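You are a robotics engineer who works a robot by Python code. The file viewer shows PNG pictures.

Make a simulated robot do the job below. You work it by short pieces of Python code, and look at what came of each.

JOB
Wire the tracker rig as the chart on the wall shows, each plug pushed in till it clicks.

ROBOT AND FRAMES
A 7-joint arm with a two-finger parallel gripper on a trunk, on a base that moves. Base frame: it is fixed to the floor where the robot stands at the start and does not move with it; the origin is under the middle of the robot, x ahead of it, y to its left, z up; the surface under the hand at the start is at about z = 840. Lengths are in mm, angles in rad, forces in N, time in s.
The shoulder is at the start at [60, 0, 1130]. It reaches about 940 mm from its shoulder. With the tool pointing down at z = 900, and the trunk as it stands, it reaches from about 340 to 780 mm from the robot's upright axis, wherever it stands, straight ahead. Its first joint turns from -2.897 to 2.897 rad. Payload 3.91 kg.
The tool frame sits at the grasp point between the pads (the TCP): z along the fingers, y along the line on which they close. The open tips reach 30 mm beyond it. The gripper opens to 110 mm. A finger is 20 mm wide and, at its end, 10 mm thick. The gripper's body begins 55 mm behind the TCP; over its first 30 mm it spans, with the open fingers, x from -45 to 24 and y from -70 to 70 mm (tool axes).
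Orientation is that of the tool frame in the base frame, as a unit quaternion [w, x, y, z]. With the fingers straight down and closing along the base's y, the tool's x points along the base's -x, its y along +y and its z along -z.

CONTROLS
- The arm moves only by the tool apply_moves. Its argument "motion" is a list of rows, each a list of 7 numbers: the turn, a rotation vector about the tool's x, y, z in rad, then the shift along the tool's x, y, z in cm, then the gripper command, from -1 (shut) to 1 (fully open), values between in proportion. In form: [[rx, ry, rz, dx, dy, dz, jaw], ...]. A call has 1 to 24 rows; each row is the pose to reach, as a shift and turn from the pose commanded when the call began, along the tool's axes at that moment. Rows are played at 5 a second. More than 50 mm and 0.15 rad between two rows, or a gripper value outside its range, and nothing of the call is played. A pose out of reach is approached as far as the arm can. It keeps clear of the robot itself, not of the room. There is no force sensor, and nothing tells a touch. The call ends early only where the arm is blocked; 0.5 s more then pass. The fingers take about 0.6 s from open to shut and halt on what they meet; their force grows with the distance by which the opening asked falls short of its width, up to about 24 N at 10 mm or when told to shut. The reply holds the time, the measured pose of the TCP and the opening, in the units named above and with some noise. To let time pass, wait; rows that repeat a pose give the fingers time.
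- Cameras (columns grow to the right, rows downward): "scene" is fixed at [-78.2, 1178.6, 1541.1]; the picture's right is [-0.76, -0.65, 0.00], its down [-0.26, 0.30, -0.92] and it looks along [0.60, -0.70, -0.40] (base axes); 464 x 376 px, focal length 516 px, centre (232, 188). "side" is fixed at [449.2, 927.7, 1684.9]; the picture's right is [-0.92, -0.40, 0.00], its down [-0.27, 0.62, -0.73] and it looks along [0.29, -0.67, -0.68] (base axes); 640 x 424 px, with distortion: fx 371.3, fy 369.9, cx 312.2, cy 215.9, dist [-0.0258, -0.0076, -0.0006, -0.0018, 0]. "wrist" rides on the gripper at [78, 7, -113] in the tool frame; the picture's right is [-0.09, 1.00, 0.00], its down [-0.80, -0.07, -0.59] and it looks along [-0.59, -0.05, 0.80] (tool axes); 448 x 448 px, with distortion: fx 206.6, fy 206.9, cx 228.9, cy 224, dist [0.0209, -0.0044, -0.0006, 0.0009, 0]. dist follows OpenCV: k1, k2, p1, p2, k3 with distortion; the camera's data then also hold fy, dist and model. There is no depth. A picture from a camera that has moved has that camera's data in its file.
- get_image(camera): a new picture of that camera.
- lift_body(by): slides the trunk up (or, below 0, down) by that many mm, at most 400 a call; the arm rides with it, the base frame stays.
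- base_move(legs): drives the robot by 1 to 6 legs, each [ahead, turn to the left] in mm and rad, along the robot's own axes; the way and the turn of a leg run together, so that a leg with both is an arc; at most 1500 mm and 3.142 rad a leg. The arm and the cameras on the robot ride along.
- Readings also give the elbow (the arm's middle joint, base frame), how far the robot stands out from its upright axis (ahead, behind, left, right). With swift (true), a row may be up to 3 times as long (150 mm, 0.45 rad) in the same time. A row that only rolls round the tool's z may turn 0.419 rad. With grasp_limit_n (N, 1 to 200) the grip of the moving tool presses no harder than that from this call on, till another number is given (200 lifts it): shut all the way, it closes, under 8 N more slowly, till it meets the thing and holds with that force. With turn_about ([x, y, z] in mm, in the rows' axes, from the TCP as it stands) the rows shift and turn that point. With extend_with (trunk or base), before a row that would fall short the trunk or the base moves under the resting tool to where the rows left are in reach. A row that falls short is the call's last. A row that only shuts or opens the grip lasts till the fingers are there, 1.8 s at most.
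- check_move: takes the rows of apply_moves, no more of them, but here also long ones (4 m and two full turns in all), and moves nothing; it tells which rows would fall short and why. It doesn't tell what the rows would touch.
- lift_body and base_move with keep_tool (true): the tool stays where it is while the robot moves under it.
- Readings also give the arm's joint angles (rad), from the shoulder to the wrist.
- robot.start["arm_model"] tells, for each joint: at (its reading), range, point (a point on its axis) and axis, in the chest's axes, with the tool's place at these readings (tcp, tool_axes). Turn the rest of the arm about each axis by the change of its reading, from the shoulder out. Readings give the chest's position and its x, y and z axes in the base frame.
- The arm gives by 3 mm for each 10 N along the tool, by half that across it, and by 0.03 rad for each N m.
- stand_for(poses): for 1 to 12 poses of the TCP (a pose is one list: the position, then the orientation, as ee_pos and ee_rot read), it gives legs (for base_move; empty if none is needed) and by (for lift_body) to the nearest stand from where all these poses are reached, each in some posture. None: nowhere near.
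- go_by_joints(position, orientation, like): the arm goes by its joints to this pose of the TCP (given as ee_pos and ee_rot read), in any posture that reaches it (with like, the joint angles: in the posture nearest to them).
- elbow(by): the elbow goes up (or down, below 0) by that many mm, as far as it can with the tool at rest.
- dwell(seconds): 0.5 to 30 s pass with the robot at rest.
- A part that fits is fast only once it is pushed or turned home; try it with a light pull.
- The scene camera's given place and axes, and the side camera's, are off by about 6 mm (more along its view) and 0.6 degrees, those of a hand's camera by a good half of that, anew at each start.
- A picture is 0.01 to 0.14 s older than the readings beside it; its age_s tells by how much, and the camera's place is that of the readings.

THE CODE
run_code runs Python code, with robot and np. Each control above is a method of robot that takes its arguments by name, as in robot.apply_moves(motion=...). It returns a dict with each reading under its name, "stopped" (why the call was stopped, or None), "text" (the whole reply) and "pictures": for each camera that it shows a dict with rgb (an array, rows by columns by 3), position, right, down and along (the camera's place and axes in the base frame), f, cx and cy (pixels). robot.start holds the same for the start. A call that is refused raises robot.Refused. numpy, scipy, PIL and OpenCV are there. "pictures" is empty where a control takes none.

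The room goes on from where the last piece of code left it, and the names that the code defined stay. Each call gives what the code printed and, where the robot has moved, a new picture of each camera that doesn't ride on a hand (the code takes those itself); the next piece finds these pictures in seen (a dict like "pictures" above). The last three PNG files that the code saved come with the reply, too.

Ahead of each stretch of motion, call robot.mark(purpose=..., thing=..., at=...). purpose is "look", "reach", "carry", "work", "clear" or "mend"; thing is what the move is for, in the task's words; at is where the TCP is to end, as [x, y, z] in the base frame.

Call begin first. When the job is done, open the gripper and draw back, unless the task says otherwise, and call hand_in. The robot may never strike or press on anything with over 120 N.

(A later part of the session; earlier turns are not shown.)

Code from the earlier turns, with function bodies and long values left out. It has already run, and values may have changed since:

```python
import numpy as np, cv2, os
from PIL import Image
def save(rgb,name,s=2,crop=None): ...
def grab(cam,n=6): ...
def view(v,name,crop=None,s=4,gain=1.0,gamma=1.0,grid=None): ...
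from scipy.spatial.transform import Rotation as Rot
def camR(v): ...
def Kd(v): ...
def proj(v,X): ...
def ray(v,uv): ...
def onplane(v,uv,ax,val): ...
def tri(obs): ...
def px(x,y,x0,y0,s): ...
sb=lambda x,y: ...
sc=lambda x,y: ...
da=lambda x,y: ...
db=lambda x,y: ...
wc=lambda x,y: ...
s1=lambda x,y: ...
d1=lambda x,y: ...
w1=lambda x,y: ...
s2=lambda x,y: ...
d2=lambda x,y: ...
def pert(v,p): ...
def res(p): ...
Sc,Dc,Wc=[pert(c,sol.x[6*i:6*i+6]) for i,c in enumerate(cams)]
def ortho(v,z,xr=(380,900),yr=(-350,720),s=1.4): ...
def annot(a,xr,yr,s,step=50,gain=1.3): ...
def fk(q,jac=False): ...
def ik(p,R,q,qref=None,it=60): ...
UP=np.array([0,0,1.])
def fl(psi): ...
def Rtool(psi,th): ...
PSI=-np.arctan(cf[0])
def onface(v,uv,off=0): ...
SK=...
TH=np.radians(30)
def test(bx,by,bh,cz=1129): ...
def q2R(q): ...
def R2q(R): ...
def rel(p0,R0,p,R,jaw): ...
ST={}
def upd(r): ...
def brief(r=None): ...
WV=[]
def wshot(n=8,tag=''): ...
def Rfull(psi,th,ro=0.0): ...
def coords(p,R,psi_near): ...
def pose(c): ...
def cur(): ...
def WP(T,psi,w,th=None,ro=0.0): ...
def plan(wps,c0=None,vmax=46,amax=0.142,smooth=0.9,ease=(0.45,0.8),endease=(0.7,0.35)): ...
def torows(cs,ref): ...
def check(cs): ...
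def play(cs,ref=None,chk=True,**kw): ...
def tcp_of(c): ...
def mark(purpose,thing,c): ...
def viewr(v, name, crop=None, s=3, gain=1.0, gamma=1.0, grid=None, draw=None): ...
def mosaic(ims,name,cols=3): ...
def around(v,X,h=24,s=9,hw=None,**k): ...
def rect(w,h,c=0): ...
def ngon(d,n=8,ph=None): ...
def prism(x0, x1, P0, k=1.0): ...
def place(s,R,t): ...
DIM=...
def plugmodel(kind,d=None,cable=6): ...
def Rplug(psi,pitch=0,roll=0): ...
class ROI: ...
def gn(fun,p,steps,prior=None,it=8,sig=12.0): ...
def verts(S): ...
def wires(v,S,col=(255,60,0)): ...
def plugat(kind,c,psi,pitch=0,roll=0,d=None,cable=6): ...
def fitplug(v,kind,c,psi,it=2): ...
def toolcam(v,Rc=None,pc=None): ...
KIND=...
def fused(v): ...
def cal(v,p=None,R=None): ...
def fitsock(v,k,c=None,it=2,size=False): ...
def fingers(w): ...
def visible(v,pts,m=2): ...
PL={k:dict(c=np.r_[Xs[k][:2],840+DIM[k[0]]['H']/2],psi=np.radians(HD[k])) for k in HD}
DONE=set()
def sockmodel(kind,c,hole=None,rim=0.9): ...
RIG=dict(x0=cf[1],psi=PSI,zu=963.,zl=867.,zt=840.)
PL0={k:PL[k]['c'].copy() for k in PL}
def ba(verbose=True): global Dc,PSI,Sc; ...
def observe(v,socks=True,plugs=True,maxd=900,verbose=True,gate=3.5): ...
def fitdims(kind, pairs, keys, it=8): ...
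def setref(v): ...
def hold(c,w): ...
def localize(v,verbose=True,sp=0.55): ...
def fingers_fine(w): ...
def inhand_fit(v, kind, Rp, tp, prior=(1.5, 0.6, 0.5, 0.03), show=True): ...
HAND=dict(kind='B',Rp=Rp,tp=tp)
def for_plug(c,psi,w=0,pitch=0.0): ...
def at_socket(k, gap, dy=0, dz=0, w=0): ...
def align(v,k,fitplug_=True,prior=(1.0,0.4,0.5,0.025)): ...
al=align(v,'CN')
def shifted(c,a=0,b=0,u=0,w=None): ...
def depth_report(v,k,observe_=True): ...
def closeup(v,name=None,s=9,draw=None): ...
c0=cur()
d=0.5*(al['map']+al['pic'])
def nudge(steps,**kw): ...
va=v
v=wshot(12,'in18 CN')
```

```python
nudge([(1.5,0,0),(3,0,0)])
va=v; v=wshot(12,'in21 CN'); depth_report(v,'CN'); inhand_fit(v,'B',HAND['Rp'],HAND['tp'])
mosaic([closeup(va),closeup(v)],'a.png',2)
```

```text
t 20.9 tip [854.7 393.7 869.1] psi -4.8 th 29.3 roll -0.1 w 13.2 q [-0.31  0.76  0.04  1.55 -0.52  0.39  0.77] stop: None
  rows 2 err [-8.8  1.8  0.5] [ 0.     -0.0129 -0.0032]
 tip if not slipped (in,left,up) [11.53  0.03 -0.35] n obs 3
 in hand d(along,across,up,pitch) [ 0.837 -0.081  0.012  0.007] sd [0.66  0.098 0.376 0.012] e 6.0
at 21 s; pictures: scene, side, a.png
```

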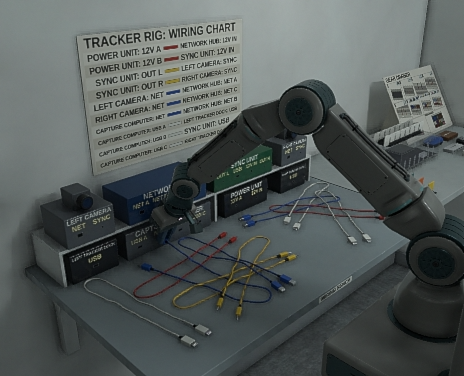

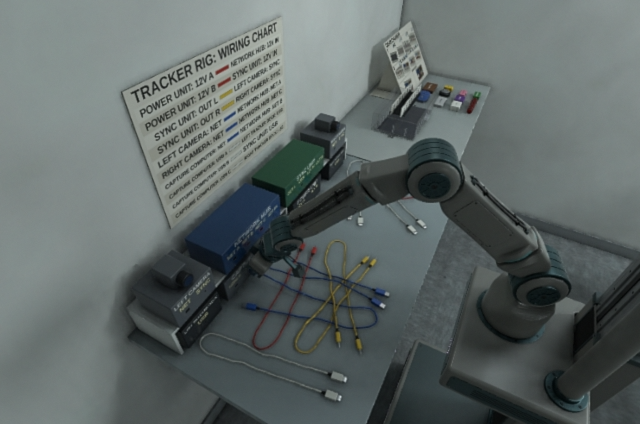

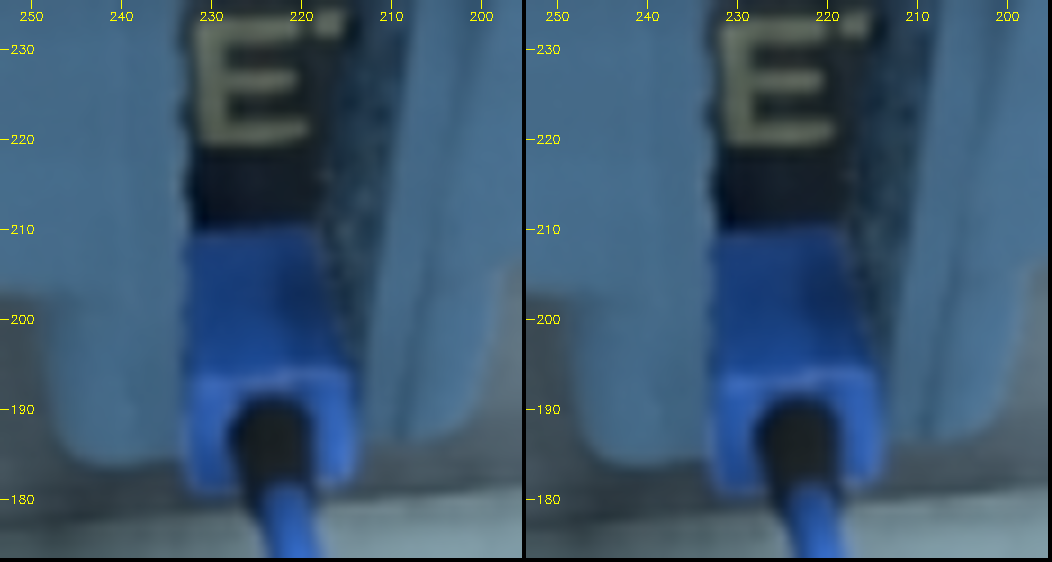

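```python
def fkw():
    r=ST['r']; Rb=np.array(r['chest axes']).T; p,R=fk(ST['q']); return Rb@p+r['chest position'],Rb@R
def flex():
    p,R=fkw(); f,l=fl(PSI); e=np.array([f,l,UP])@((ST['p']+30*ST['R'][:,2])-(p+30*R[:,2])); print(' tip minus joints model (ahead,left,up)',np.round(e,1)); return e
flex()
nudge([(-6,0,0),(-11,0,0),(-13.5,0,0)]); flex()
va=v; v=wshot(12,'pull CN'); depth_report(v,'CN'); inhand_fit(v,'B',HAND['Rp'],HAND['tp'])
mosaic([closeup(va),closeup(v)],'a.png',2)
```

```text
tip minus joints model (ahead,left,up) [-1.2  0.5 -0.9]
t 21.7 tip [855.  392.8 868.1] psi -4.8 th 30.5 roll 0.2 w 13.2 q [-0.34  0.74  0.01  1.59 -0.53  0.35  0.8 ] stop: None
  rows 3 err [ 4.9 -0.2 -0.6] [-0.0009  0.0078  0.0021]
 tip minus joints model (ahead,left,up) [ 0.8 -0.3  0.5]
 tip if not slipped (in,left,up) [ 1.16e+01  1.00e-02 -3.10e-01] n obs 3
 in hand d(along,across,up,pitch) [ 0.968 -0.093 -0.092  0.01 ] sd [0.665 0.096 0.381 0.012] e 6.6
at 22 s; pictures: scene, side, a.png
```

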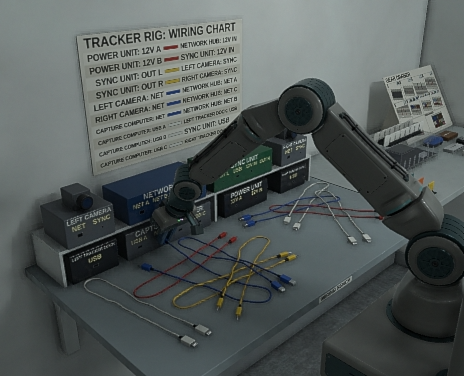

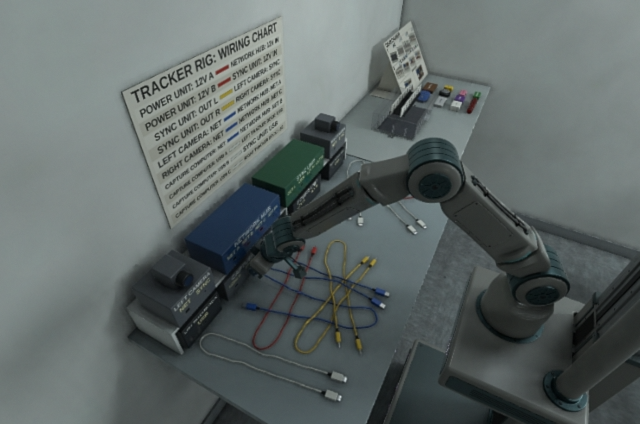

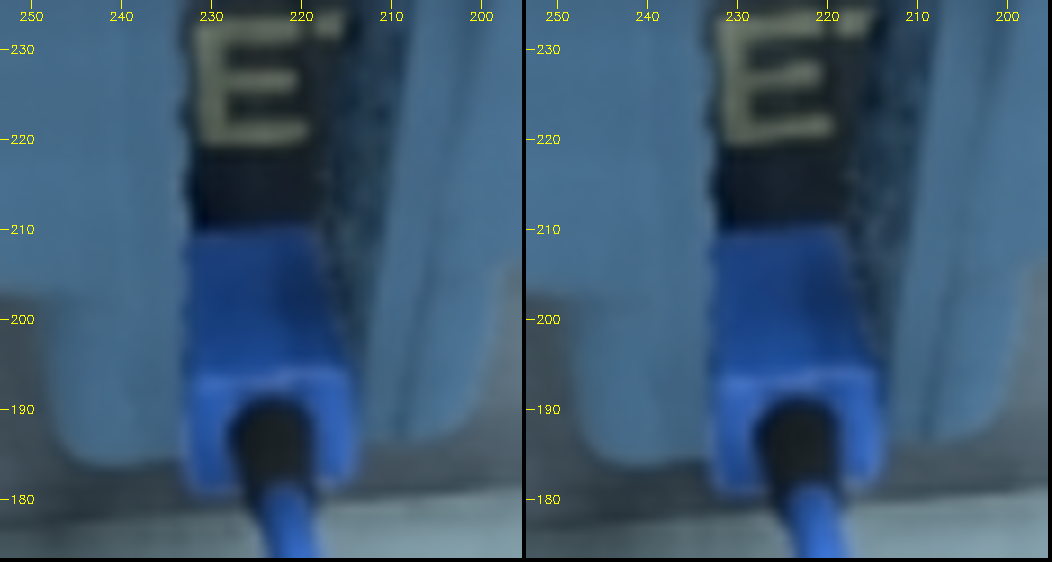

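```python
DONE.add('CN')
def handpts(w):
    P_=[]
    for sx in (-10,10):
        for sg in (1,-1):
            P_+=[[sx,sg*w/2,30],[sx,sg*(w/2+11),29],[sx,sg*(w/2+19),8],[sx,sg*(w/2+22),-25]]
    nf=len(P_)
    for z,xs in ((-55,(-45,-10,24)),(-85,(-45,24)),(-110,(-45,35)),(-135,(-45,35))):
        for x in xs:
            for y in np.linspace(-70,70,11): P_.append([x,y,z])
    for cen,r in (([90,11,-128],36),([0,0,-205],62),([0,0,-160],45)):
        for d in np.array([[1,0,0],[-1,0,0],[0,1,0],[0,-1,0],[0,0,1],[0,0,-1],[.7,0,.7],[-.7,0,.7],[.7,.7,0],[.7,-.7,0],[-.7,.7,0],[-.7,-.7,0],[0,.7,.7],[0,-.7,.7]]): P_.append(np.array(cen)+r*d)
    return np.array(P_,float),nf
def boxd(X,lo,hi): 
    d=np.maximum(lo-X,X-hi); return np.where((d<0).all(-1),d.max(-1),np.linalg.norm(np.maximum(d,0),axis=-1))
def clearance(cs,skip=()):
    f,l=fl(PSI); B=np.array([f,l,UP]); o=np.array([RIG['x0'],0,0]); out={}
    boxes={'rig':([-1,-262,800],[200,680,1015]),'camL':([5,552,1010],[100,612,1065]),'camR':([5,-200,1010],[100,-140,1065])}
    for k in DONE:
        if k not in skip: s=B@(SK[k]-o); boxes[k]=(s+[-38,-8,-6],s+[0,8,6])
    for i,c in enumerate(cs):
        p,R=pose(c); H,nf=handpts(max(c[6],10)); X=(H@R.T+p-o)@B.T
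        ds={k:boxd(X,np.array(a),np.array(b)).min() for k,(a,b) in boxes.items()}; ds['table_f']=X[:nf,2].min()-RIG['zt']; ds['table_b']=X[nf:,2].min()-RIG['zt']
        for k,d in ds.items():
            if d<out.get(k,(1e9,))[0]: out[k]=(round(float(d),1),i)
    return {k:v for k,v in out.items() if v[0]<20}
def safe_play(cs,skip=(),minc=2.0,**kw):
    cl=clearance(cs,skip); print(' clearance',cl)
    if any(v[0]<(minc if k!='table_f' else -0.3) for k,v in cl.items()): raise RuntimeError('too close')
    return play(cs,**kw)
def hover_of(c,psi,w,h=40):
    f,l=fl(psi); return WP(np.r_[c[:2],RIG['zt']+6+h]-10*f,psi,w)
def tablemap(name='b.png',s=1.25,both=False):
    out=[]
    for cam,cc in (('side',Dc),('scene',Sc))[:2 if both else 1]:
        g=grab(cam,2); vv=dict(cc); vv['f32']=g['f32']; vv['rgb']=g['rgb']; LAST[cam]=vv
        out.append(annot(ortho(vv,845,(380,900),(-300,720),s),(380,900),(-300,720),s))
    Image.fromarray(np.vstack(out)).save(name)
LAST={}
def release(k,neutral,wopen=None):
    # ease the pull, open, and rise clear of the plug
    d=DIM[KIND[k]]; wopen=wopen or d['W']+14; c0=ST['cmd'].copy(); n=shifted(c0,neutral)
    return [n,hold(n,wopen)],pose(c0),hold(n,wopen),shifted(n,-12,0,28,wopen)
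def leave_and_reach(k,neutral,wps,thing,goal,wopen=None,**kw):
    first,ref,n,up_=release(k,neutral,wopen)
    out=plan([up_]+wps,c0=n,ease=(0.3,0.6),**kw); cl=clearance(out,skip=(k,)); print(' clearance',cl,'then',clearance(out[3:]))
    if any(v[0]<2 for v in cl.values()): raise RuntimeError('too close')
    t=check(out)
    if 'every row is in reach' not in t: print(t); raise RuntimeError('reach')
    mark('clear',ST['thing'],n); play(first,ref=ref,chk=False)
    ST['thing']=thing; mark('reach',thing,goal); return play(out,ref=pose(n),chk=False)
def look_plug(name,c=None,psi=None,show=True):
    v=wshot(10,'hover '+name); kind=name[0]; observe(v,plugs=False,maxd=330,verbose=False); localize(v,False); vc=cal(v)
    c=np.r_[(PL[name]['c'] if c is None else c)[:2],RIG['zt']+DIM[kind]['H']/2]; psi=PL[name]['psi'] if psi is None else psi
    c2,ps,e=fitplug(vc,kind,c,psi); print(name,np.round(c2,1),'psi %.1f e %.1f'%(np.degrees(ps),e),'moved',np.round(c2-c,1),'socket obs',len(v['obs']))
    PL[name]=dict(c=c2,psi=ps)
    if show: mosaic([around(vc,c2,55,4.5,hw=70,gain=1.2),around(vc,c2,25,10,gain=1.2,draw=wires(vc,plugat(kind,c2,ps)))],'a.png',2)
    return v
ST['thing']='blue cable plug'
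ps=PL['W1b']['psi']; print(PL['W1b']); h=hover_of(PL['W1b']['c'],ps,34)
leave_and_reach('CN',4.0,[WP([770,425,925],np.radians(20),30),WP([600,580,925],np.radians(150),34),h],'white cable plug',WP(PL['W1b']['c'],ps,34))
v=look_plug('W1b'); tablemap()
```

```text
{'c': array([535.09810217, 616.080767  , 844.5569071 ]), 'psi': 3.204209716021558}
 clearance {'rig': (12.8, 0)} then {}
would fall short: row 12 (row 12: joint 6, 7 at its end (1 is at the shoulder); short by 1.0 mm and 0.122 rad; another posture of the arm reaches the last pose; with extend_with the robot looks for a place from which the rows are in reach)
Traceback (most recent call last):
  File "code26", line 62, in <module>
    leave_and_reach('CN',4.0,[WP([770,425,925],np.radians(20),30),WP([600,580,925],np.radians(150),34),h],'white cable plug',WP(PL['W1b']['c'],ps,34))
    ~~~~~~~~~~~~~~~^^^^^^^^^^^^^^^^^^^^^^^^^^^^^^^^^^^^^^^^^^^^^^^^^^^^^^^^^^^^^^^^^^^^^^^^^^^^^^^^^^^^^^^^^^^^^^^^^^^^^^^^^^^^^^^^^^^^^^^^^^^^^^^^^^^
  File "code26", line 50, in leave_and_reach
    if 'every row is in reach' not in t: print(t); raise RuntimeError('reach')
                                                   ^^^^^^^^^^^^^^^^^^^^^^^^^^^
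RuntimeError: reach
at 22 s; pictures: scene, side
```

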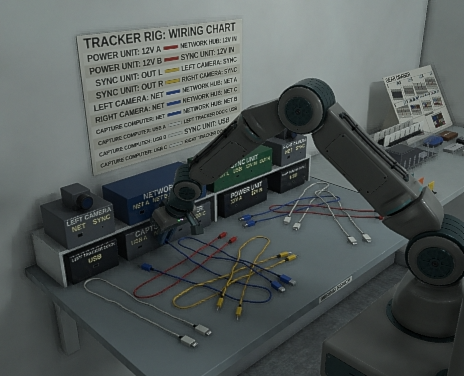

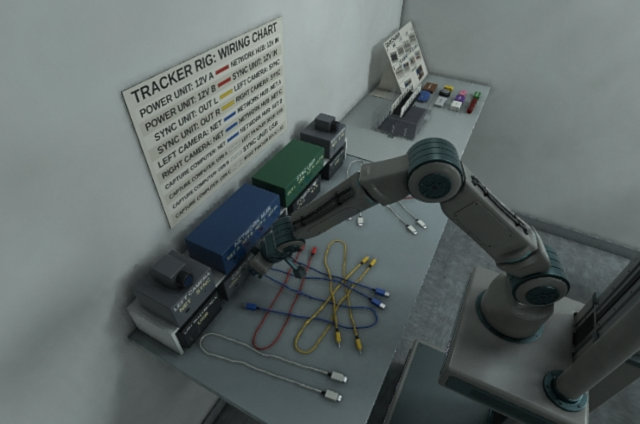

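```python
def simq(cs,every=3):
    r=ST['r']; Rb=np.array(r['chest axes']).T; q=ST['q'].copy()
    for i,c in enumerate(cs):
        p,R=pose(c); q,e=ik(Rb.T@(p-r['chest position']),Rb.T@R,q,it=12)
        if i%every==0 or i==len(cs)-1: print(i,np.round(c[:3]),round(np.degrees(c[3])),np.round(q,2),round(e,1))
first,ref,n,up_=release('CN',4.0)
cs=plan([up_,WP([770,425,925],np.radians(20),30),WP([600,580,925],np.radians(150),34),h],c0=n); print(len(cs)); simq(cs)
for th in (20,10,0):
    cs=plan([up_,WP([745,440,925],np.radians(25),30,th=np.radians(th)),WP([600,580,920],np.radians(140),34,th=np.radians(th)),h],c0=n); print(th,len(cs),check(cs),clearance(cs,('CN',)))
```

```text
26
0 [842. 396. 884.] -2 [-0.31  0.69  0.04  1.63 -0.52  0.36  0.75] 0.0
3 [776. 424. 921.] 19 [-0.11  0.52  0.3   1.85 -0.38  0.29  0.26] 0.0
6 [740. 452. 925.] 43 [ 0.11  0.53  0.56  1.89 -0.08  0.32 -0.44] 0.0
9 [710. 480. 925.] 66 [ 0.11  0.55  0.56  1.87  0.28  0.48 -1.13] 0.0
12 [679. 508. 925.] 89 [-0.11  0.55  0.31  1.79  0.52  0.73 -1.65] 0.0
15 [649. 536. 925.] 113 [-0.3   0.59  0.15  1.69  0.54  0.97 -1.96] 0.0
18 [618. 564. 925.] 136 [-0.43  0.65  0.1   1.58  0.46  1.17 -2.19] 0.0
21 [584. 591. 913.] 160 [-0.54  0.72  0.11  1.48  0.35  1.3  -2.4 ] 0.0
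24 [550. 614. 890.] 181 [-0.64  0.78  0.14  1.44  0.22  1.35 -2.58] 0.0
25 [545. 617. 887.] 184 [-0.65  0.79  0.14  1.43  0.2   1.36 -2.6 ] 0.0
20 26 would fall short: row 12 (row 12: joint 6, 7 at its end (1 is at the shoulder); short by 1.0 mm and 0.105 rad; another posture of the arm reaches the last pose; with extend_with the robot looks for a place from which the rows are in reach) {'rig': (17.5, 0)}
10 27 would fall short: row 13, 14 (row 13: joint 6, 7 at its end (1 is at the shoulder); short by 1.0 mm and 0.07 rad; another posture of the arm reaches the last pose; with extend_with the robot looks for a place from which the rows are in reach) {'rig': (17.0, 0)}
0 28 would fall short: row 13, 14 (row 13: joint 6, 7 at its end (1 is at the shoulder); short by 2.0 mm and 0.052 rad; another posture of the arm reaches the last pose; with extend_with the robot looks for a place from which the rows are in reach) {'rig': (16.7, 0)}
at 22 s; pictures: scene, side
```

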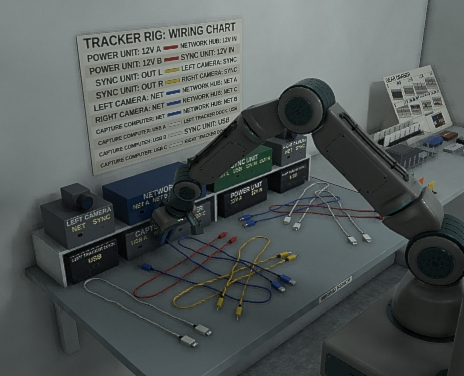

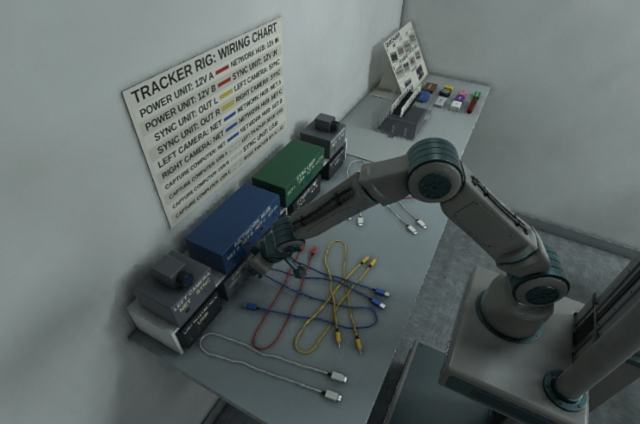

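```python
def torows(cs,ref):
    rows=[];prev=np.zeros(3)
    for c in cs:
        r=rel(ref[0],ref[1],*pose(c),np.clip(c[6]/55-1,-1,1)); a=np.array(r[:3]); n=np.linalg.norm(a)
        if n>1e-6:
            b=a*(1-2*np.pi/n)
            if np.linalg.norm(b-prev)<np.linalg.norm(a-prev): a=b
        prev=a; rows.append([float(x) for x in a]+r[3:])
    return rows
th=np.radians(18)
leave_and_reach('CN',4.0,[WP([745,440,925],np.radians(25),30,th=th),WP([600,580,920],np.radians(140),34,th=th),h],'white cable plug',WP(PL['W1b']['c'],ps,34))
v=look_plug('W1b'); tablemap()
```

```text
clearance {'rig': (13.3, 0)} then {}
t 22.5 tip [854.3 392.5 869. ] psi -5.0 th 30.3 roll -0.1 w 28.2 q [-0.34  0.74  0.01  1.58 -0.53  0.36  0.8 ] stop: None
  rows 2 err [ 0.2 -0.1  0.3] [-0.0045  0.0042 -0.0034]
t 28.9 tip [546.  617.8 888.3] psi -176.6 th 29.9 roll 0.0 w 33.2 q [-0.11  1.18  1.22  1.42 -0.62  1.5  -1.97] stop: None
  rows 26 err [0.9 1.1 1.8] [-0.0025 -0.0016  0.0005]
W1b [535.  613.6 845.3] psi 184.6 e 7.8 moved [-0.1 -2.5  0. ] socket obs 0
at 29 s; pictures: scene, side, a.png, b.png
```

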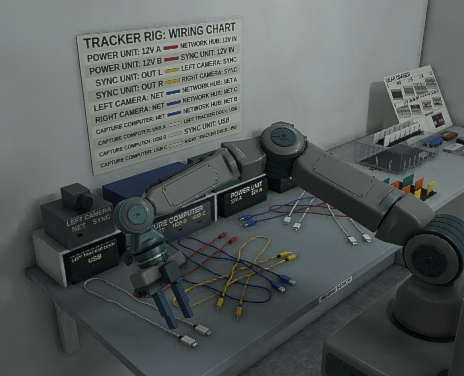

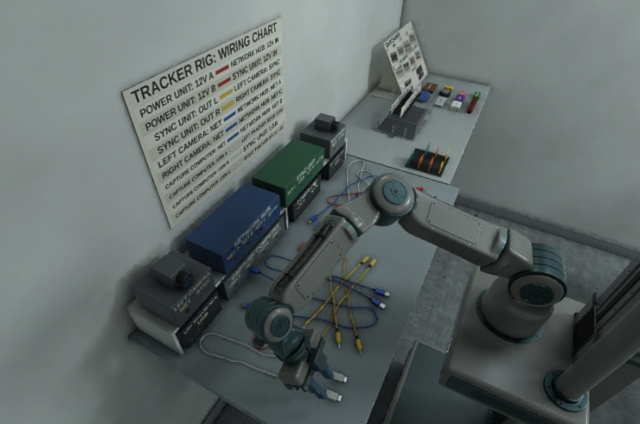

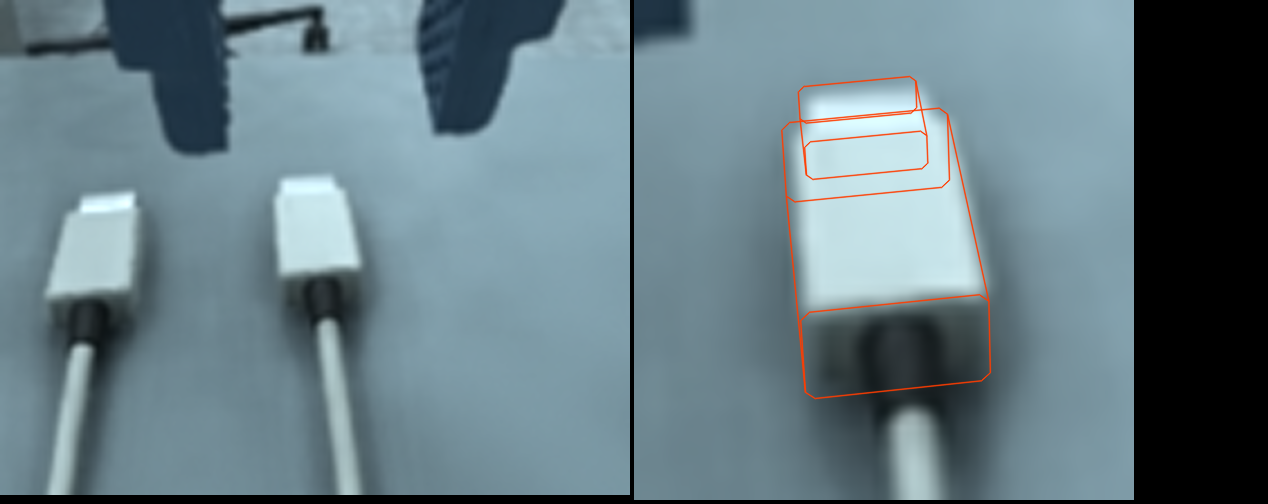

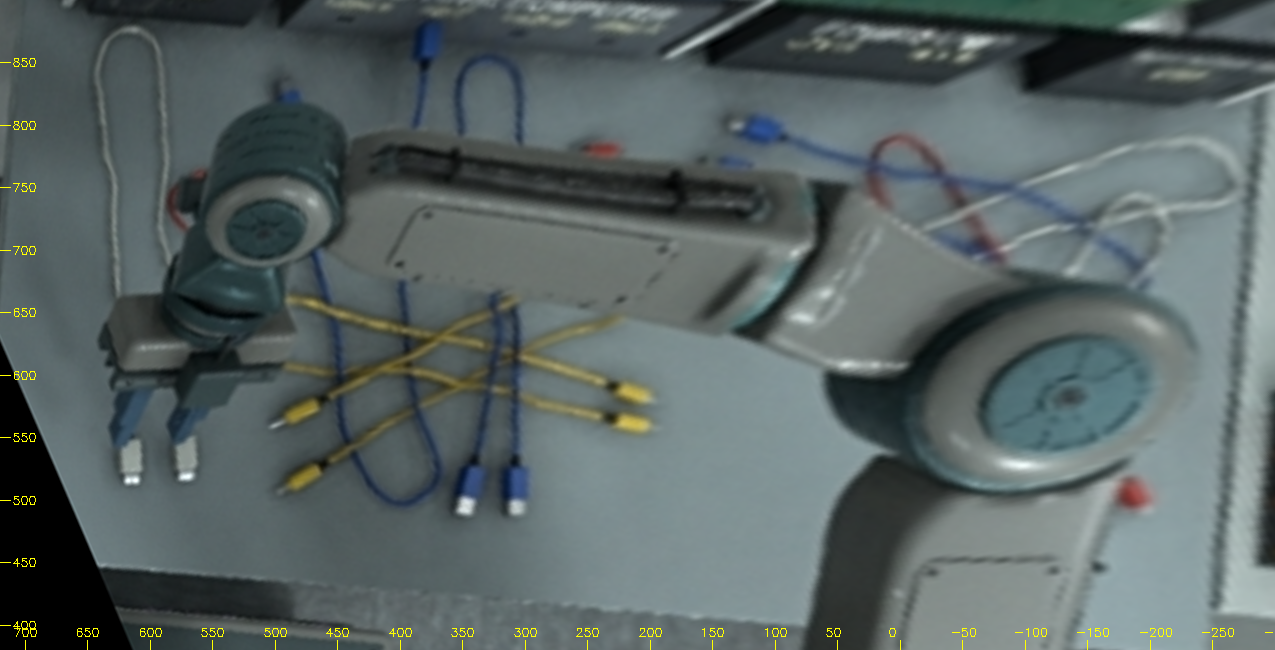

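```python
print(ST['r']['elbow'])
v=WV[-1]; vc=cal(v); c2,ps2,e=fitplug(vc,'W',np.r_[PL['W1a']['c'][:2]+[0,-2.5],845.3],PL['W1a']['psi']); PL['W1a']=dict(c=c2,psi=ps2)
v['obs']={k:(proj(vc,PL[k]['c']),0.3) for k in ('W1a','W1b')}
for u in WV[:3]:
    uc=cal(u)
    for k in ('W1a','W1b','W3a','W3b','W2a','W2b'):
        if k in u['obs']:
            c3,p3,e=fitplug(uc,'W',np.r_[PL0[k][:2],RIG['zt']+DIM['W']['H']/2],PL[k]['psi']); u['obs'][k]=(proj(uc,c3),0.4)
ba(verbose=5)
dW=fitdims('W',[(v,'W1a'),(v,'W1b'),(WV[2],'W1a'),(WV[2],'W1b'),(WV[2],'W3a')],['L','W','H','tl','tw','bl','bd'])
```

```text
[545.8, 300.5, 1166.6]
fingers rms 0.29
fixed rms 0.4
fixed rms 0.3
in10 CN n 3 rms 0.07 [-0.1 -0.4 -0.3] [-0.3  0.1  0.6] []
in18 CN n 3 rms 0.06 [-0.3  0.3 -0.3] [ 0.2  0.1 -0.5] []
in21 CN n 3 rms 0.05 [ 0.3 -0.6  0. ] [ 0.  -0.   0.2] []
pull CN n 3 rms 0.05 [-0.2 -0.5  0.1] [0.1 0.  0. ] []
hover W1b n 2 rms 0.06 [-0.   0.9 -0.1] [ 0.2  0.  -0. ] []
HE [-0.004  -0.0045 -0.004 ] [  79.39   11.04 -113.64] sd [0.0015 0.0013 0.0011] [0.33 0.26 0.6 ] finger [ 9.43  0.68 29.9 ]
{'x0': 836.7176, 'psi': -0.083, 'zu': 963.2952, 'zl': 867.4124, 'zt': 840.8051} sd [1.039 0.002 0.512 0.499 0.542]
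W {'L': np.float64(26.4), 'W': np.float64(16.68), 'H': np.float64(9.27), 'tl': np.float64(6.39), 'tw': np.float64(12.43), 'bl': np.float64(9.66), 'bd': np.float64(9.39)} [0.13 0.14 0.16 0.17 0.32 0.13 0.21] 8.0
at 29 s; pictures: none, as the robot has not moved
```

```python
DIM['W'].update(L=26.3,W=16.4,H=9.3,tl=6.8,tw=12.2,th=4.5,bl=9.8,bd=8.0)
def grasp(name,v,wopen=None,side=0.0,back=0.5,clear=0.8,th=None,show=False):
    kind=name[0]; d=DIM[kind]; th=TH if th is None else th; vc=cal(v)
    c,ps,e=fitplug(vc,kind,np.r_[PL[name]['c'][:2],RIG['zt']+d['H']/2],PL[name]['psi'],it=1); setref(v)
    ps+=2*np.pi*np.round((ST['psi']-ps)/(2*np.pi)); f,l=fl(ps); wopen=wopen or ST['wcmd']
    g=WP(np.r_[c[:2],RIG['zt']+10*np.sin(th)+clear]-back*f+side*l,ps,wopen,th=th)
    cs=plan([WP(g[:3]-2*f+14*UP,ps,wopen,th=th),g],vmax=30,smooth=0.4,endease=(0.5,0.2))
    safe_play(cs+[g,hold(g,0)]); PL.pop(name)
    v=wshot(10,'grasp '+name); v['obs']={}; pf,Rf=fused(v); pc,Rc=pose(g); P_=0.6*pf+0.4*pc
    Rp=Rf.T@Rplug(coords(pf,Rf,ps)[3]); tp=Rf.T@(c-P_); tp[1]=0
    Rp=Rot.from_rotvec([0,Rot.from_matrix(Rp@Rtool(0,th)).as_rotvec()[1],0]).as_matrix()@Rtool(0,th).T
    HAND.update(kind=kind,Rp=Rp,tp=tp,name=name,v=v); print(' tp',np.round(tp,2)); R2,t2=inhand_fit(v,kind,Rp,tp)
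    ST['p'],ST['R']=P_,Rf
    if not (d['W']-3.5<ST['w']<d['W']+1.5): raise RuntimeError('odd width')
    return v
def carry(k,wps,label,gap=9,dy=1.5,lift=25,**kw):
    c0=cur(); f,_=fl(c0[3]); pre=at_socket(k,gap,dy=dy); mark('carry',label,at_socket(k,-DIM[KIND[k]]['tl']))
    safe_play(plan([np.r_[c0[:3]+UP*lift,c0[3:]]]+wps+[at_socket(k,gap+18,dy=dy,dz=2),pre],ease=(0.35,0.7),endease=(0.55,0.25),**kw))
    return prelook(k)
def prelook(k):
    v=wshot(14,'pre '+k); observe(v,plugs=False,maxd=340); v['obs'].pop(k,None); localize(v)
    al=align(v,k); al['v']=v; mosaic(al['ims']+[viewr(v,None,(110,110,350,260),2.6,1.2,0.9)],'a.png',3); print(' elbow',ST['r']['elbow']); return al
v=grasp('W1b',WV[-1])
th=np.radians(20)
al=carry('LD',[WP([590,612,900],np.radians(140),0,th=th),WP([760,590,900],np.radians(10),0,th=np.radians(26))],'white cable plug to LEFT TRACKER DOCK: USB')
```

```text
clearance {'table_f': (0.8, 5)}
t 30.5 tip [536.2 615.1 845.4] psi -175.2 th 29.8 roll 0.0 w 14.8 q [-0.11  1.22  1.18  1.47 -0.66  1.43 -1.98] stop: None
  rows 6 err [ 0.6  0.6 -1.2] [-0.0041 -0.0035  0.0007]
 tp [-0.25  0.   30.55]
 in hand d(along,across,up,pitch) [ 0.757  0.085 -0.573 -0.011] sd [0.522 0.077 0.301 0.006] e 10.0
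 clearance {'rig': (19.8, 25), 'table_f': (14.3, 0)}
t 36.7 tip [857.  591.2 866.3] psi -4.4 th 29.6 roll 0.1 w 14.8 q [-0.67  0.95 -0.06  1.16 -0.42  0.64  0.93] stop: None
  rows 26 err [ 0.7  1.2 -1.5] [ 0.0068 -0.0045  0.0015]
pre LD | CA 0.6/0.1
 localized [-0.13 -0.28  0.25] [ 0.2 -0.   0. ] rms 0.06
 plug d(along,across,up,pitch) [ 0.819 -0.284 -0.902 -0.006] socket d(y,z) [-0.29 -0.07] sd [0.35 0.06 0.22 0.01 0.3  0.2 ] e 8.5
 socket-tip (ahead,left,up): map [ 8.37 -2.87  1.47] picture [ 7.55 -2.88  2.43]
 elbow [463.2, 437.7, 1220.8]
at 37 s; pictures: scene, side, a.png
```

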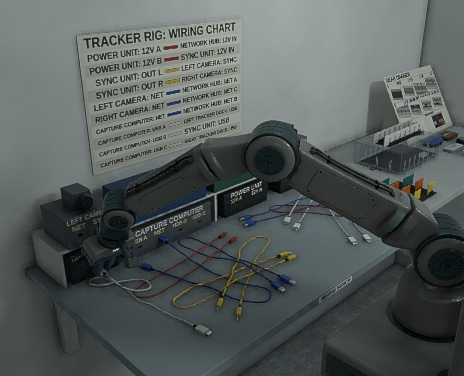

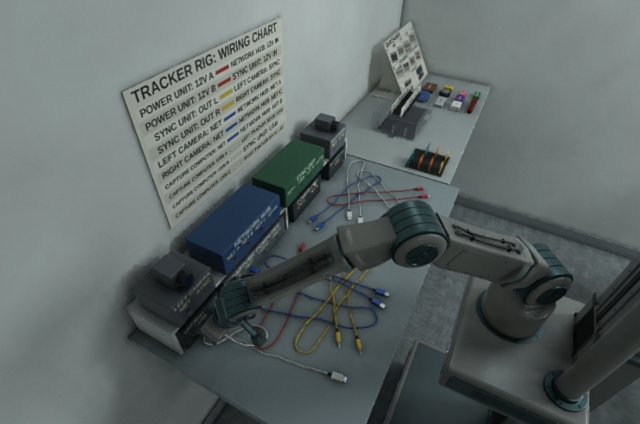

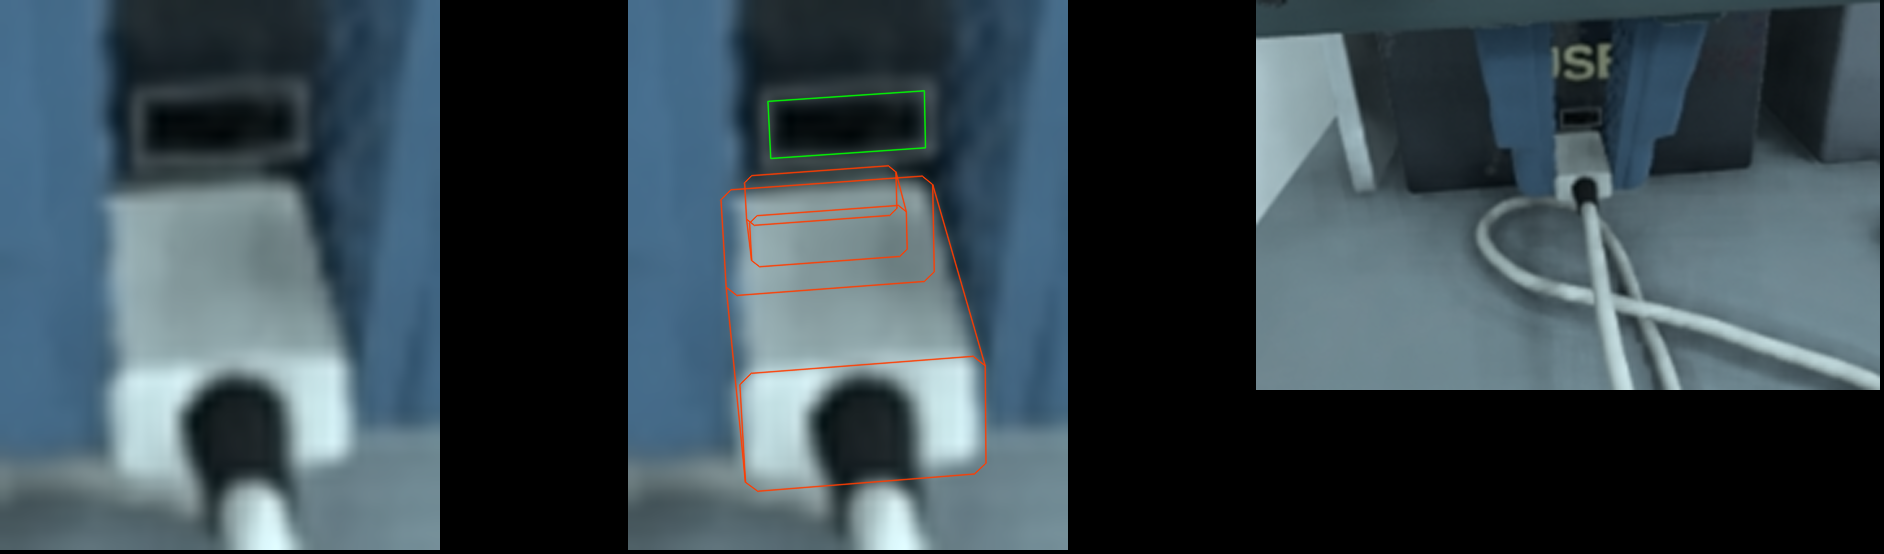

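```python
al=align(WV[-1],'LD',prior=(0.2,0.4,0.5,0.02)); al['v']=WV[-1]
def look_depth(k,tag):
    v=wshot(8,tag+' '+k); e=depth_report(v,k); return v,e
def insert(k,al,d=None,first=7.0,over=8.5,pull=4.0,auto=True,entry=2.2):
    kind=KIND[k]; tl=DIM[kind]['tl']; v0=al['v']; setref(v0); c0=cur(); d=0.5*(al['map']+al['pic']) if d is None else np.array(d,float); print(' correction',np.round(d,2))
    tgt=at_socket(k,0); dr=tgt[3:6]-c0[3:6]; dr[0]=(dr[0]+np.pi)%(2*np.pi)-np.pi
    # square the plug up about its own tip
    tipt=HAND['tp']+HAND['Rp']@[DIM[kind]['L']/2+tl,0,0]; p,R=pose(c0); c1=c0.copy(); c1[3:6]+=dr; p1,R1=pose(c1); c1[:3]+=(p+R@tipt)-(p1+R1@tipt)
    mark('work',ST['thing']+' into its socket',shifted(c1,d[0]+tl,d[1],d[2]))
    play([shifted(c1,a,d[1],d[2]) for a in (max(d[0]-5,0),d[0]-2,d[0]+1,d[0]+4,d[0]+first)],chk=False); INS['cmd']=first
    v1,e1=look_depth(k,'in'); ims=[closeup(v0,s=6),closeup(v1,s=6)]; inhand_fit(v1,kind,HAND['Rp'],HAND['tp'],prior=(0.2,0.4,0.5,0.03))
    if e1[0]>entry and auto: ims+=presshome(k,over,pull)
    else: print('NOT PRESSED ON')
    mosaic(ims,'a.png',4)
def presshome(k,over=8.5,pull=4.0):
    kind=KIND[k]; tl=DIM[kind]['tl']; go=tl+over-INS['cmd']; n=max(2,int(np.ceil(go/3.5)))
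    nudge([(go*(i+1)/n,0,0) for i in range(n)]); INS['cmd']+=go
    v2,e2=look_depth(k,'home'); inhand_fit(v2,kind,HAND['Rp'],HAND['tp'],prior=(1.0,0.4,0.5,0.03))
    back=INS['cmd']-e2[0]+pull; nudge([(-back*s,0,0) for s in (0.45,0.8,1)]); INS['cmd']-=back
    v3,e3=look_depth(k,'pull'); INS['neutral']=e3[0]-INS['cmd']; print(' HOME %.2f  AFTER PULL %.2f'%(e2[0],e3[0])); LOG[k]=(e2,e3)
    return [closeup(v2,s=6),closeup(v3,s=6)]
INS={}; LOG={}
insert('LD',al)
```

```text
plug d(along,across,up,pitch) [ 0.109 -0.221 -0.511 -0.009] socket d(y,z) [-0.23  0.01] sd [0.18 0.05 0.15 0.01 0.29 0.2 ] e 8.7
 socket-tip (ahead,left,up): map [ 8.37 -2.87  1.47] picture [ 8.26 -2.88  2.18]
 correction [ 8.31 -2.87  1.83]
t 37.9 tip [867.2 587.2 868. ] psi -5.1 th 29.5 roll -0.4 w 14.8 q [-0.65  0.98 -0.06  1.11 -0.41  0.68  0.91] stop: None
  rows 5 err [-4.8 -0.  -0.1] [-0.0059 -0.0061 -0.0076]
 tip if not slipped (in,left,up) [ 1.89 -0.21  0.16] n obs 1
 in hand d(along,across,up,pitch) [ 0.201 -0.188 -0.427  0.005] sd [0.177 0.055 0.156 0.008] e 12.0
NOT PRESSED ON
at 38 s; pictures: scene, side, a.png
```

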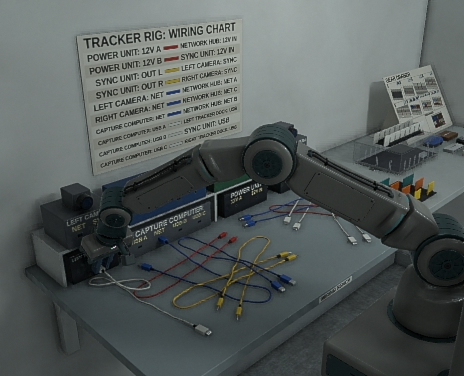

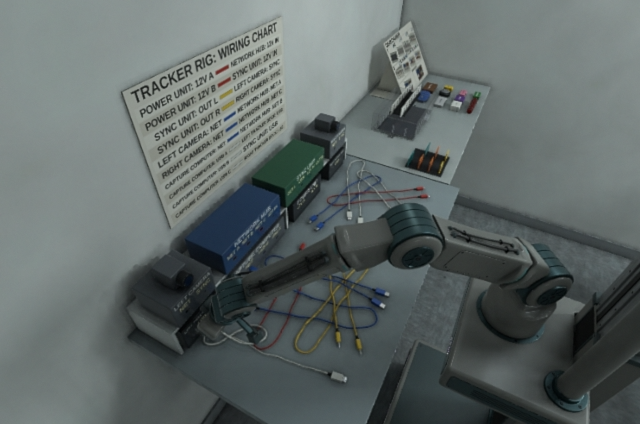

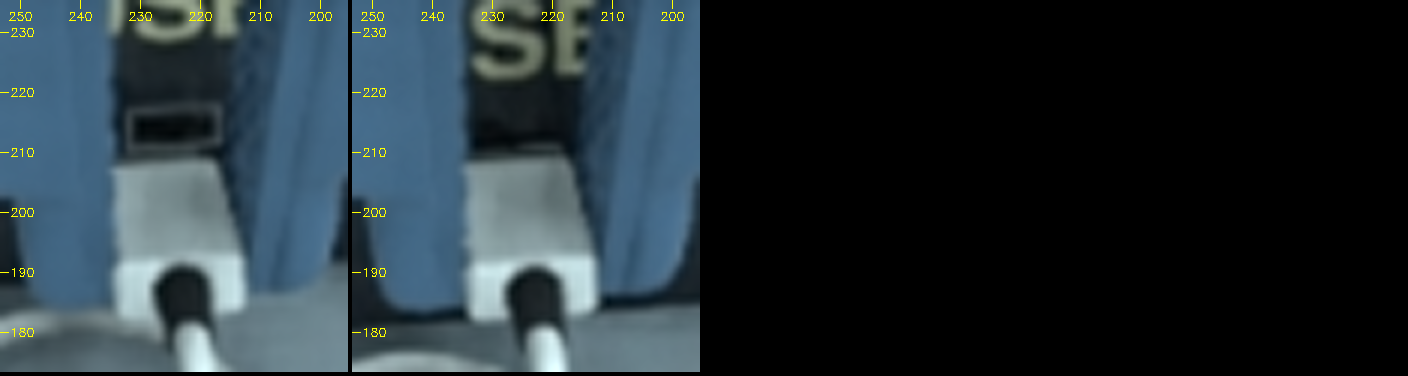

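```python
va=WV[-1]
nudge([(1.5,0,0),(3,0,0)]); INS['cmd']+=3; flex()
v,e=look_depth('LD','in'); inhand_fit(v,'W',HAND['Rp'],HAND['tp'],prior=(1,0.4,0.5,0.03))
mosaic([closeup(va),closeup(v)],'a.png',2)
```

```text
t 38.7 tip [870.9 587.9 866.9] psi -5.0 th 29.3 roll -0.2 w 14.8 q [-0.65  0.99 -0.05  1.09 -0.4   0.69  0.9 ] stop: None
  rows 2 err [-4.1  1.  -1.2] [-0.0049 -0.0087 -0.0039]
 tip minus joints model (ahead,left,up) [ 0.4 -0.3 -0. ]
 tip if not slipped (in,left,up) [ 5.83 -0.12  0.11] n obs 1
 in hand d(along,across,up,pitch) [ 2.44  -0.366 -1.53   0.011] sd [0.331 0.06  0.215 0.006] e 13.0
at 39 s; pictures: scene, side, a.png
```

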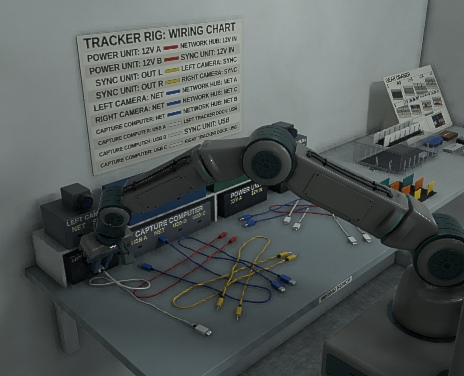

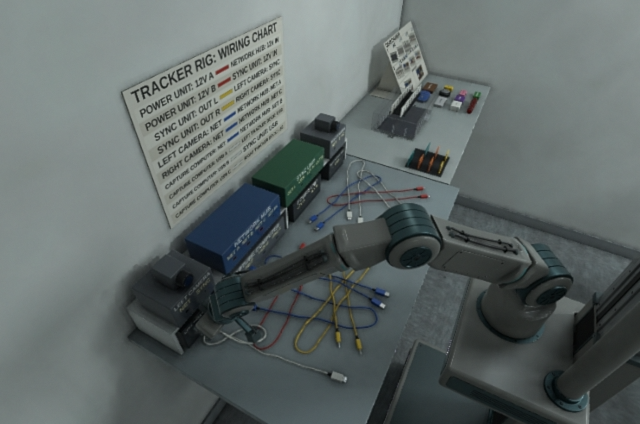

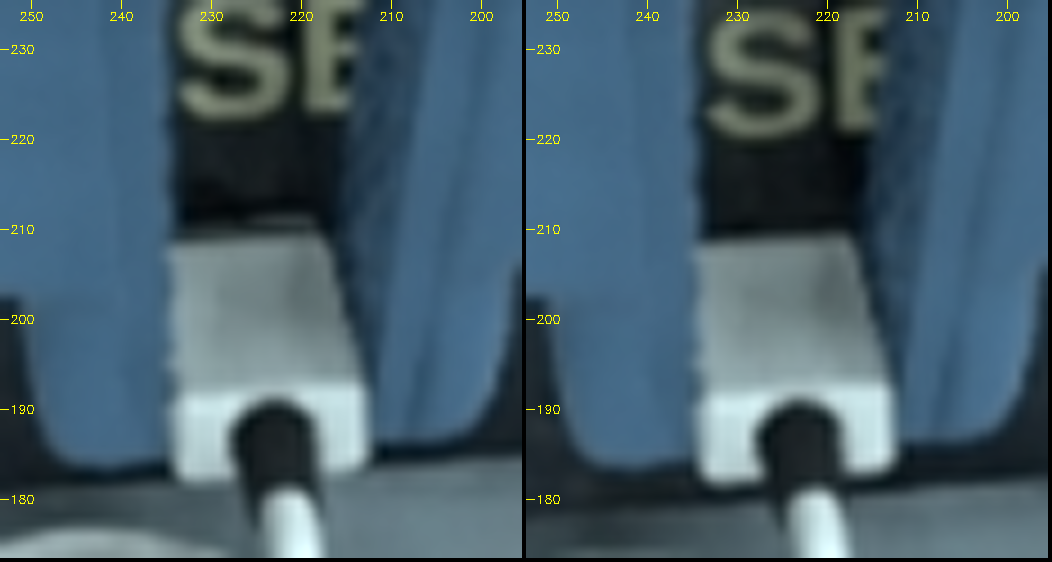

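```python
mosaic(presshome('LD',over=7.5),'a.png',2)
```

```text
t 39.3 tip [872.  586.7 868.5] psi -5.0 th 29.1 roll -0.2 w 14.8 q [-0.64  0.99 -0.05  1.08 -0.4   0.7   0.89] stop: None
  rows 2 err [-7.2  0.1  0.4] [-0.0049 -0.0125 -0.0041]
 tip if not slipped (in,left,up) [ 6.27 -0.08  0.29] n obs 1
 in hand d(along,across,up,pitch) [ 2.426 -0.371 -1.537  0.01 ] sd [0.327 0.058 0.207 0.006] e 12.8
t 40.4 tip [870.3 586.5 868.4] psi -4.8 th 30.4 roll 0.1 w 14.8 q [-0.66  0.97 -0.07  1.13 -0.42  0.65  0.92] stop: None
  rows 3 err [ 3.1 -1.1  0.3] [-0.0014  0.01    0.0022]
 tip if not slipped (in,left,up) [ 5.62 -0.17  0.39] n obs 1
 HOME 6.27  AFTER PULL 5.62
at 40 s; pictures: scene, side, a.png
```

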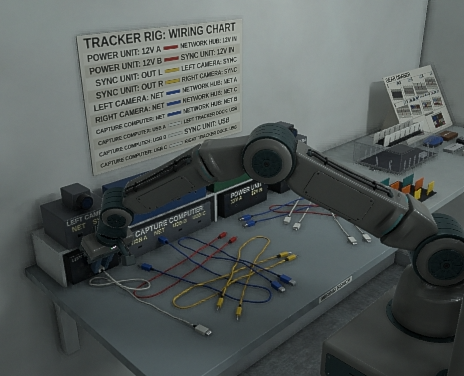

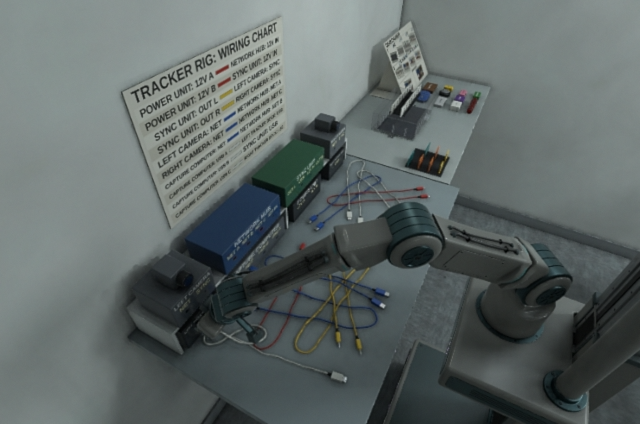

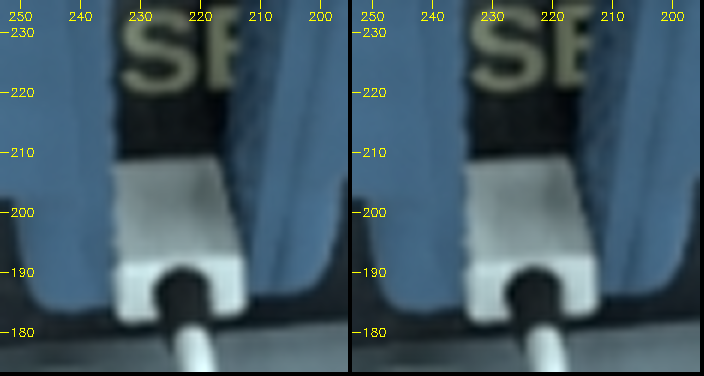

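```python
def facept(s,z,dep=0):
    f,l=fl(PSI); s=np.asarray(s,float); z=np.asarray(z,float)
    return np.array([RIG['x0'],0,0])+s[...,None]*l+z[...,None]*UP+dep*f
def faceortho(vc,sr=(-270,690),zr=(835,1025),sc_=1.6):
    S,Z=np.meshgrid(np.arange(sr[1],sr[0],-1/sc_),np.arange(zr[1],zr[0],-1/sc_)); uv=proj(vc,facept(S,Z)).astype(np.float32)
    return cv2.remap(vc['f32'],uv[...,0],uv[...,1],cv2.INTER_CUBIC)
a=annot(faceortho(cal(WV[3])),(835,1025),(-270,690),1.6,25,1.2); b=annot(faceortho(Sc),(835,1025),(-270,690),1.6,25,1.7)
Image.fromarray(np.vstack([a,b])).save('a.png')
f,l=fl(PSI); print({k:round((SK[k]-[RIG['x0'],0,0])@l,1) for k in SK})
```

```text
{'LCnet': np.float64(615.5), 'LCsync': np.float64(557.8), 'HA': np.float64(442.0), 'HB': np.float64(382.7), 'HC': np.float64(322.8), 'H12': np.float64(261.9), 'CA': np.float64(457.8), 'CN': np.float64(392.8), 'CB': np.float64(322.7), 'CC': np.float64(252.7), 'SU': np.float64(97.9), 'S12': np.float64(34.3), 'RCnet': np.float64(-137.0), 'LD': np.float64(588.1), 'SL': np.float64(157.9), 'SR': np.float64(-20.7), 'RCsync': np.float64(-198.0), 'PA': np.float64(93.6), 'PB': np.float64(13.9), 'RD': np.float64(-167.3)}
at 40 s; pictures: a.png
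```

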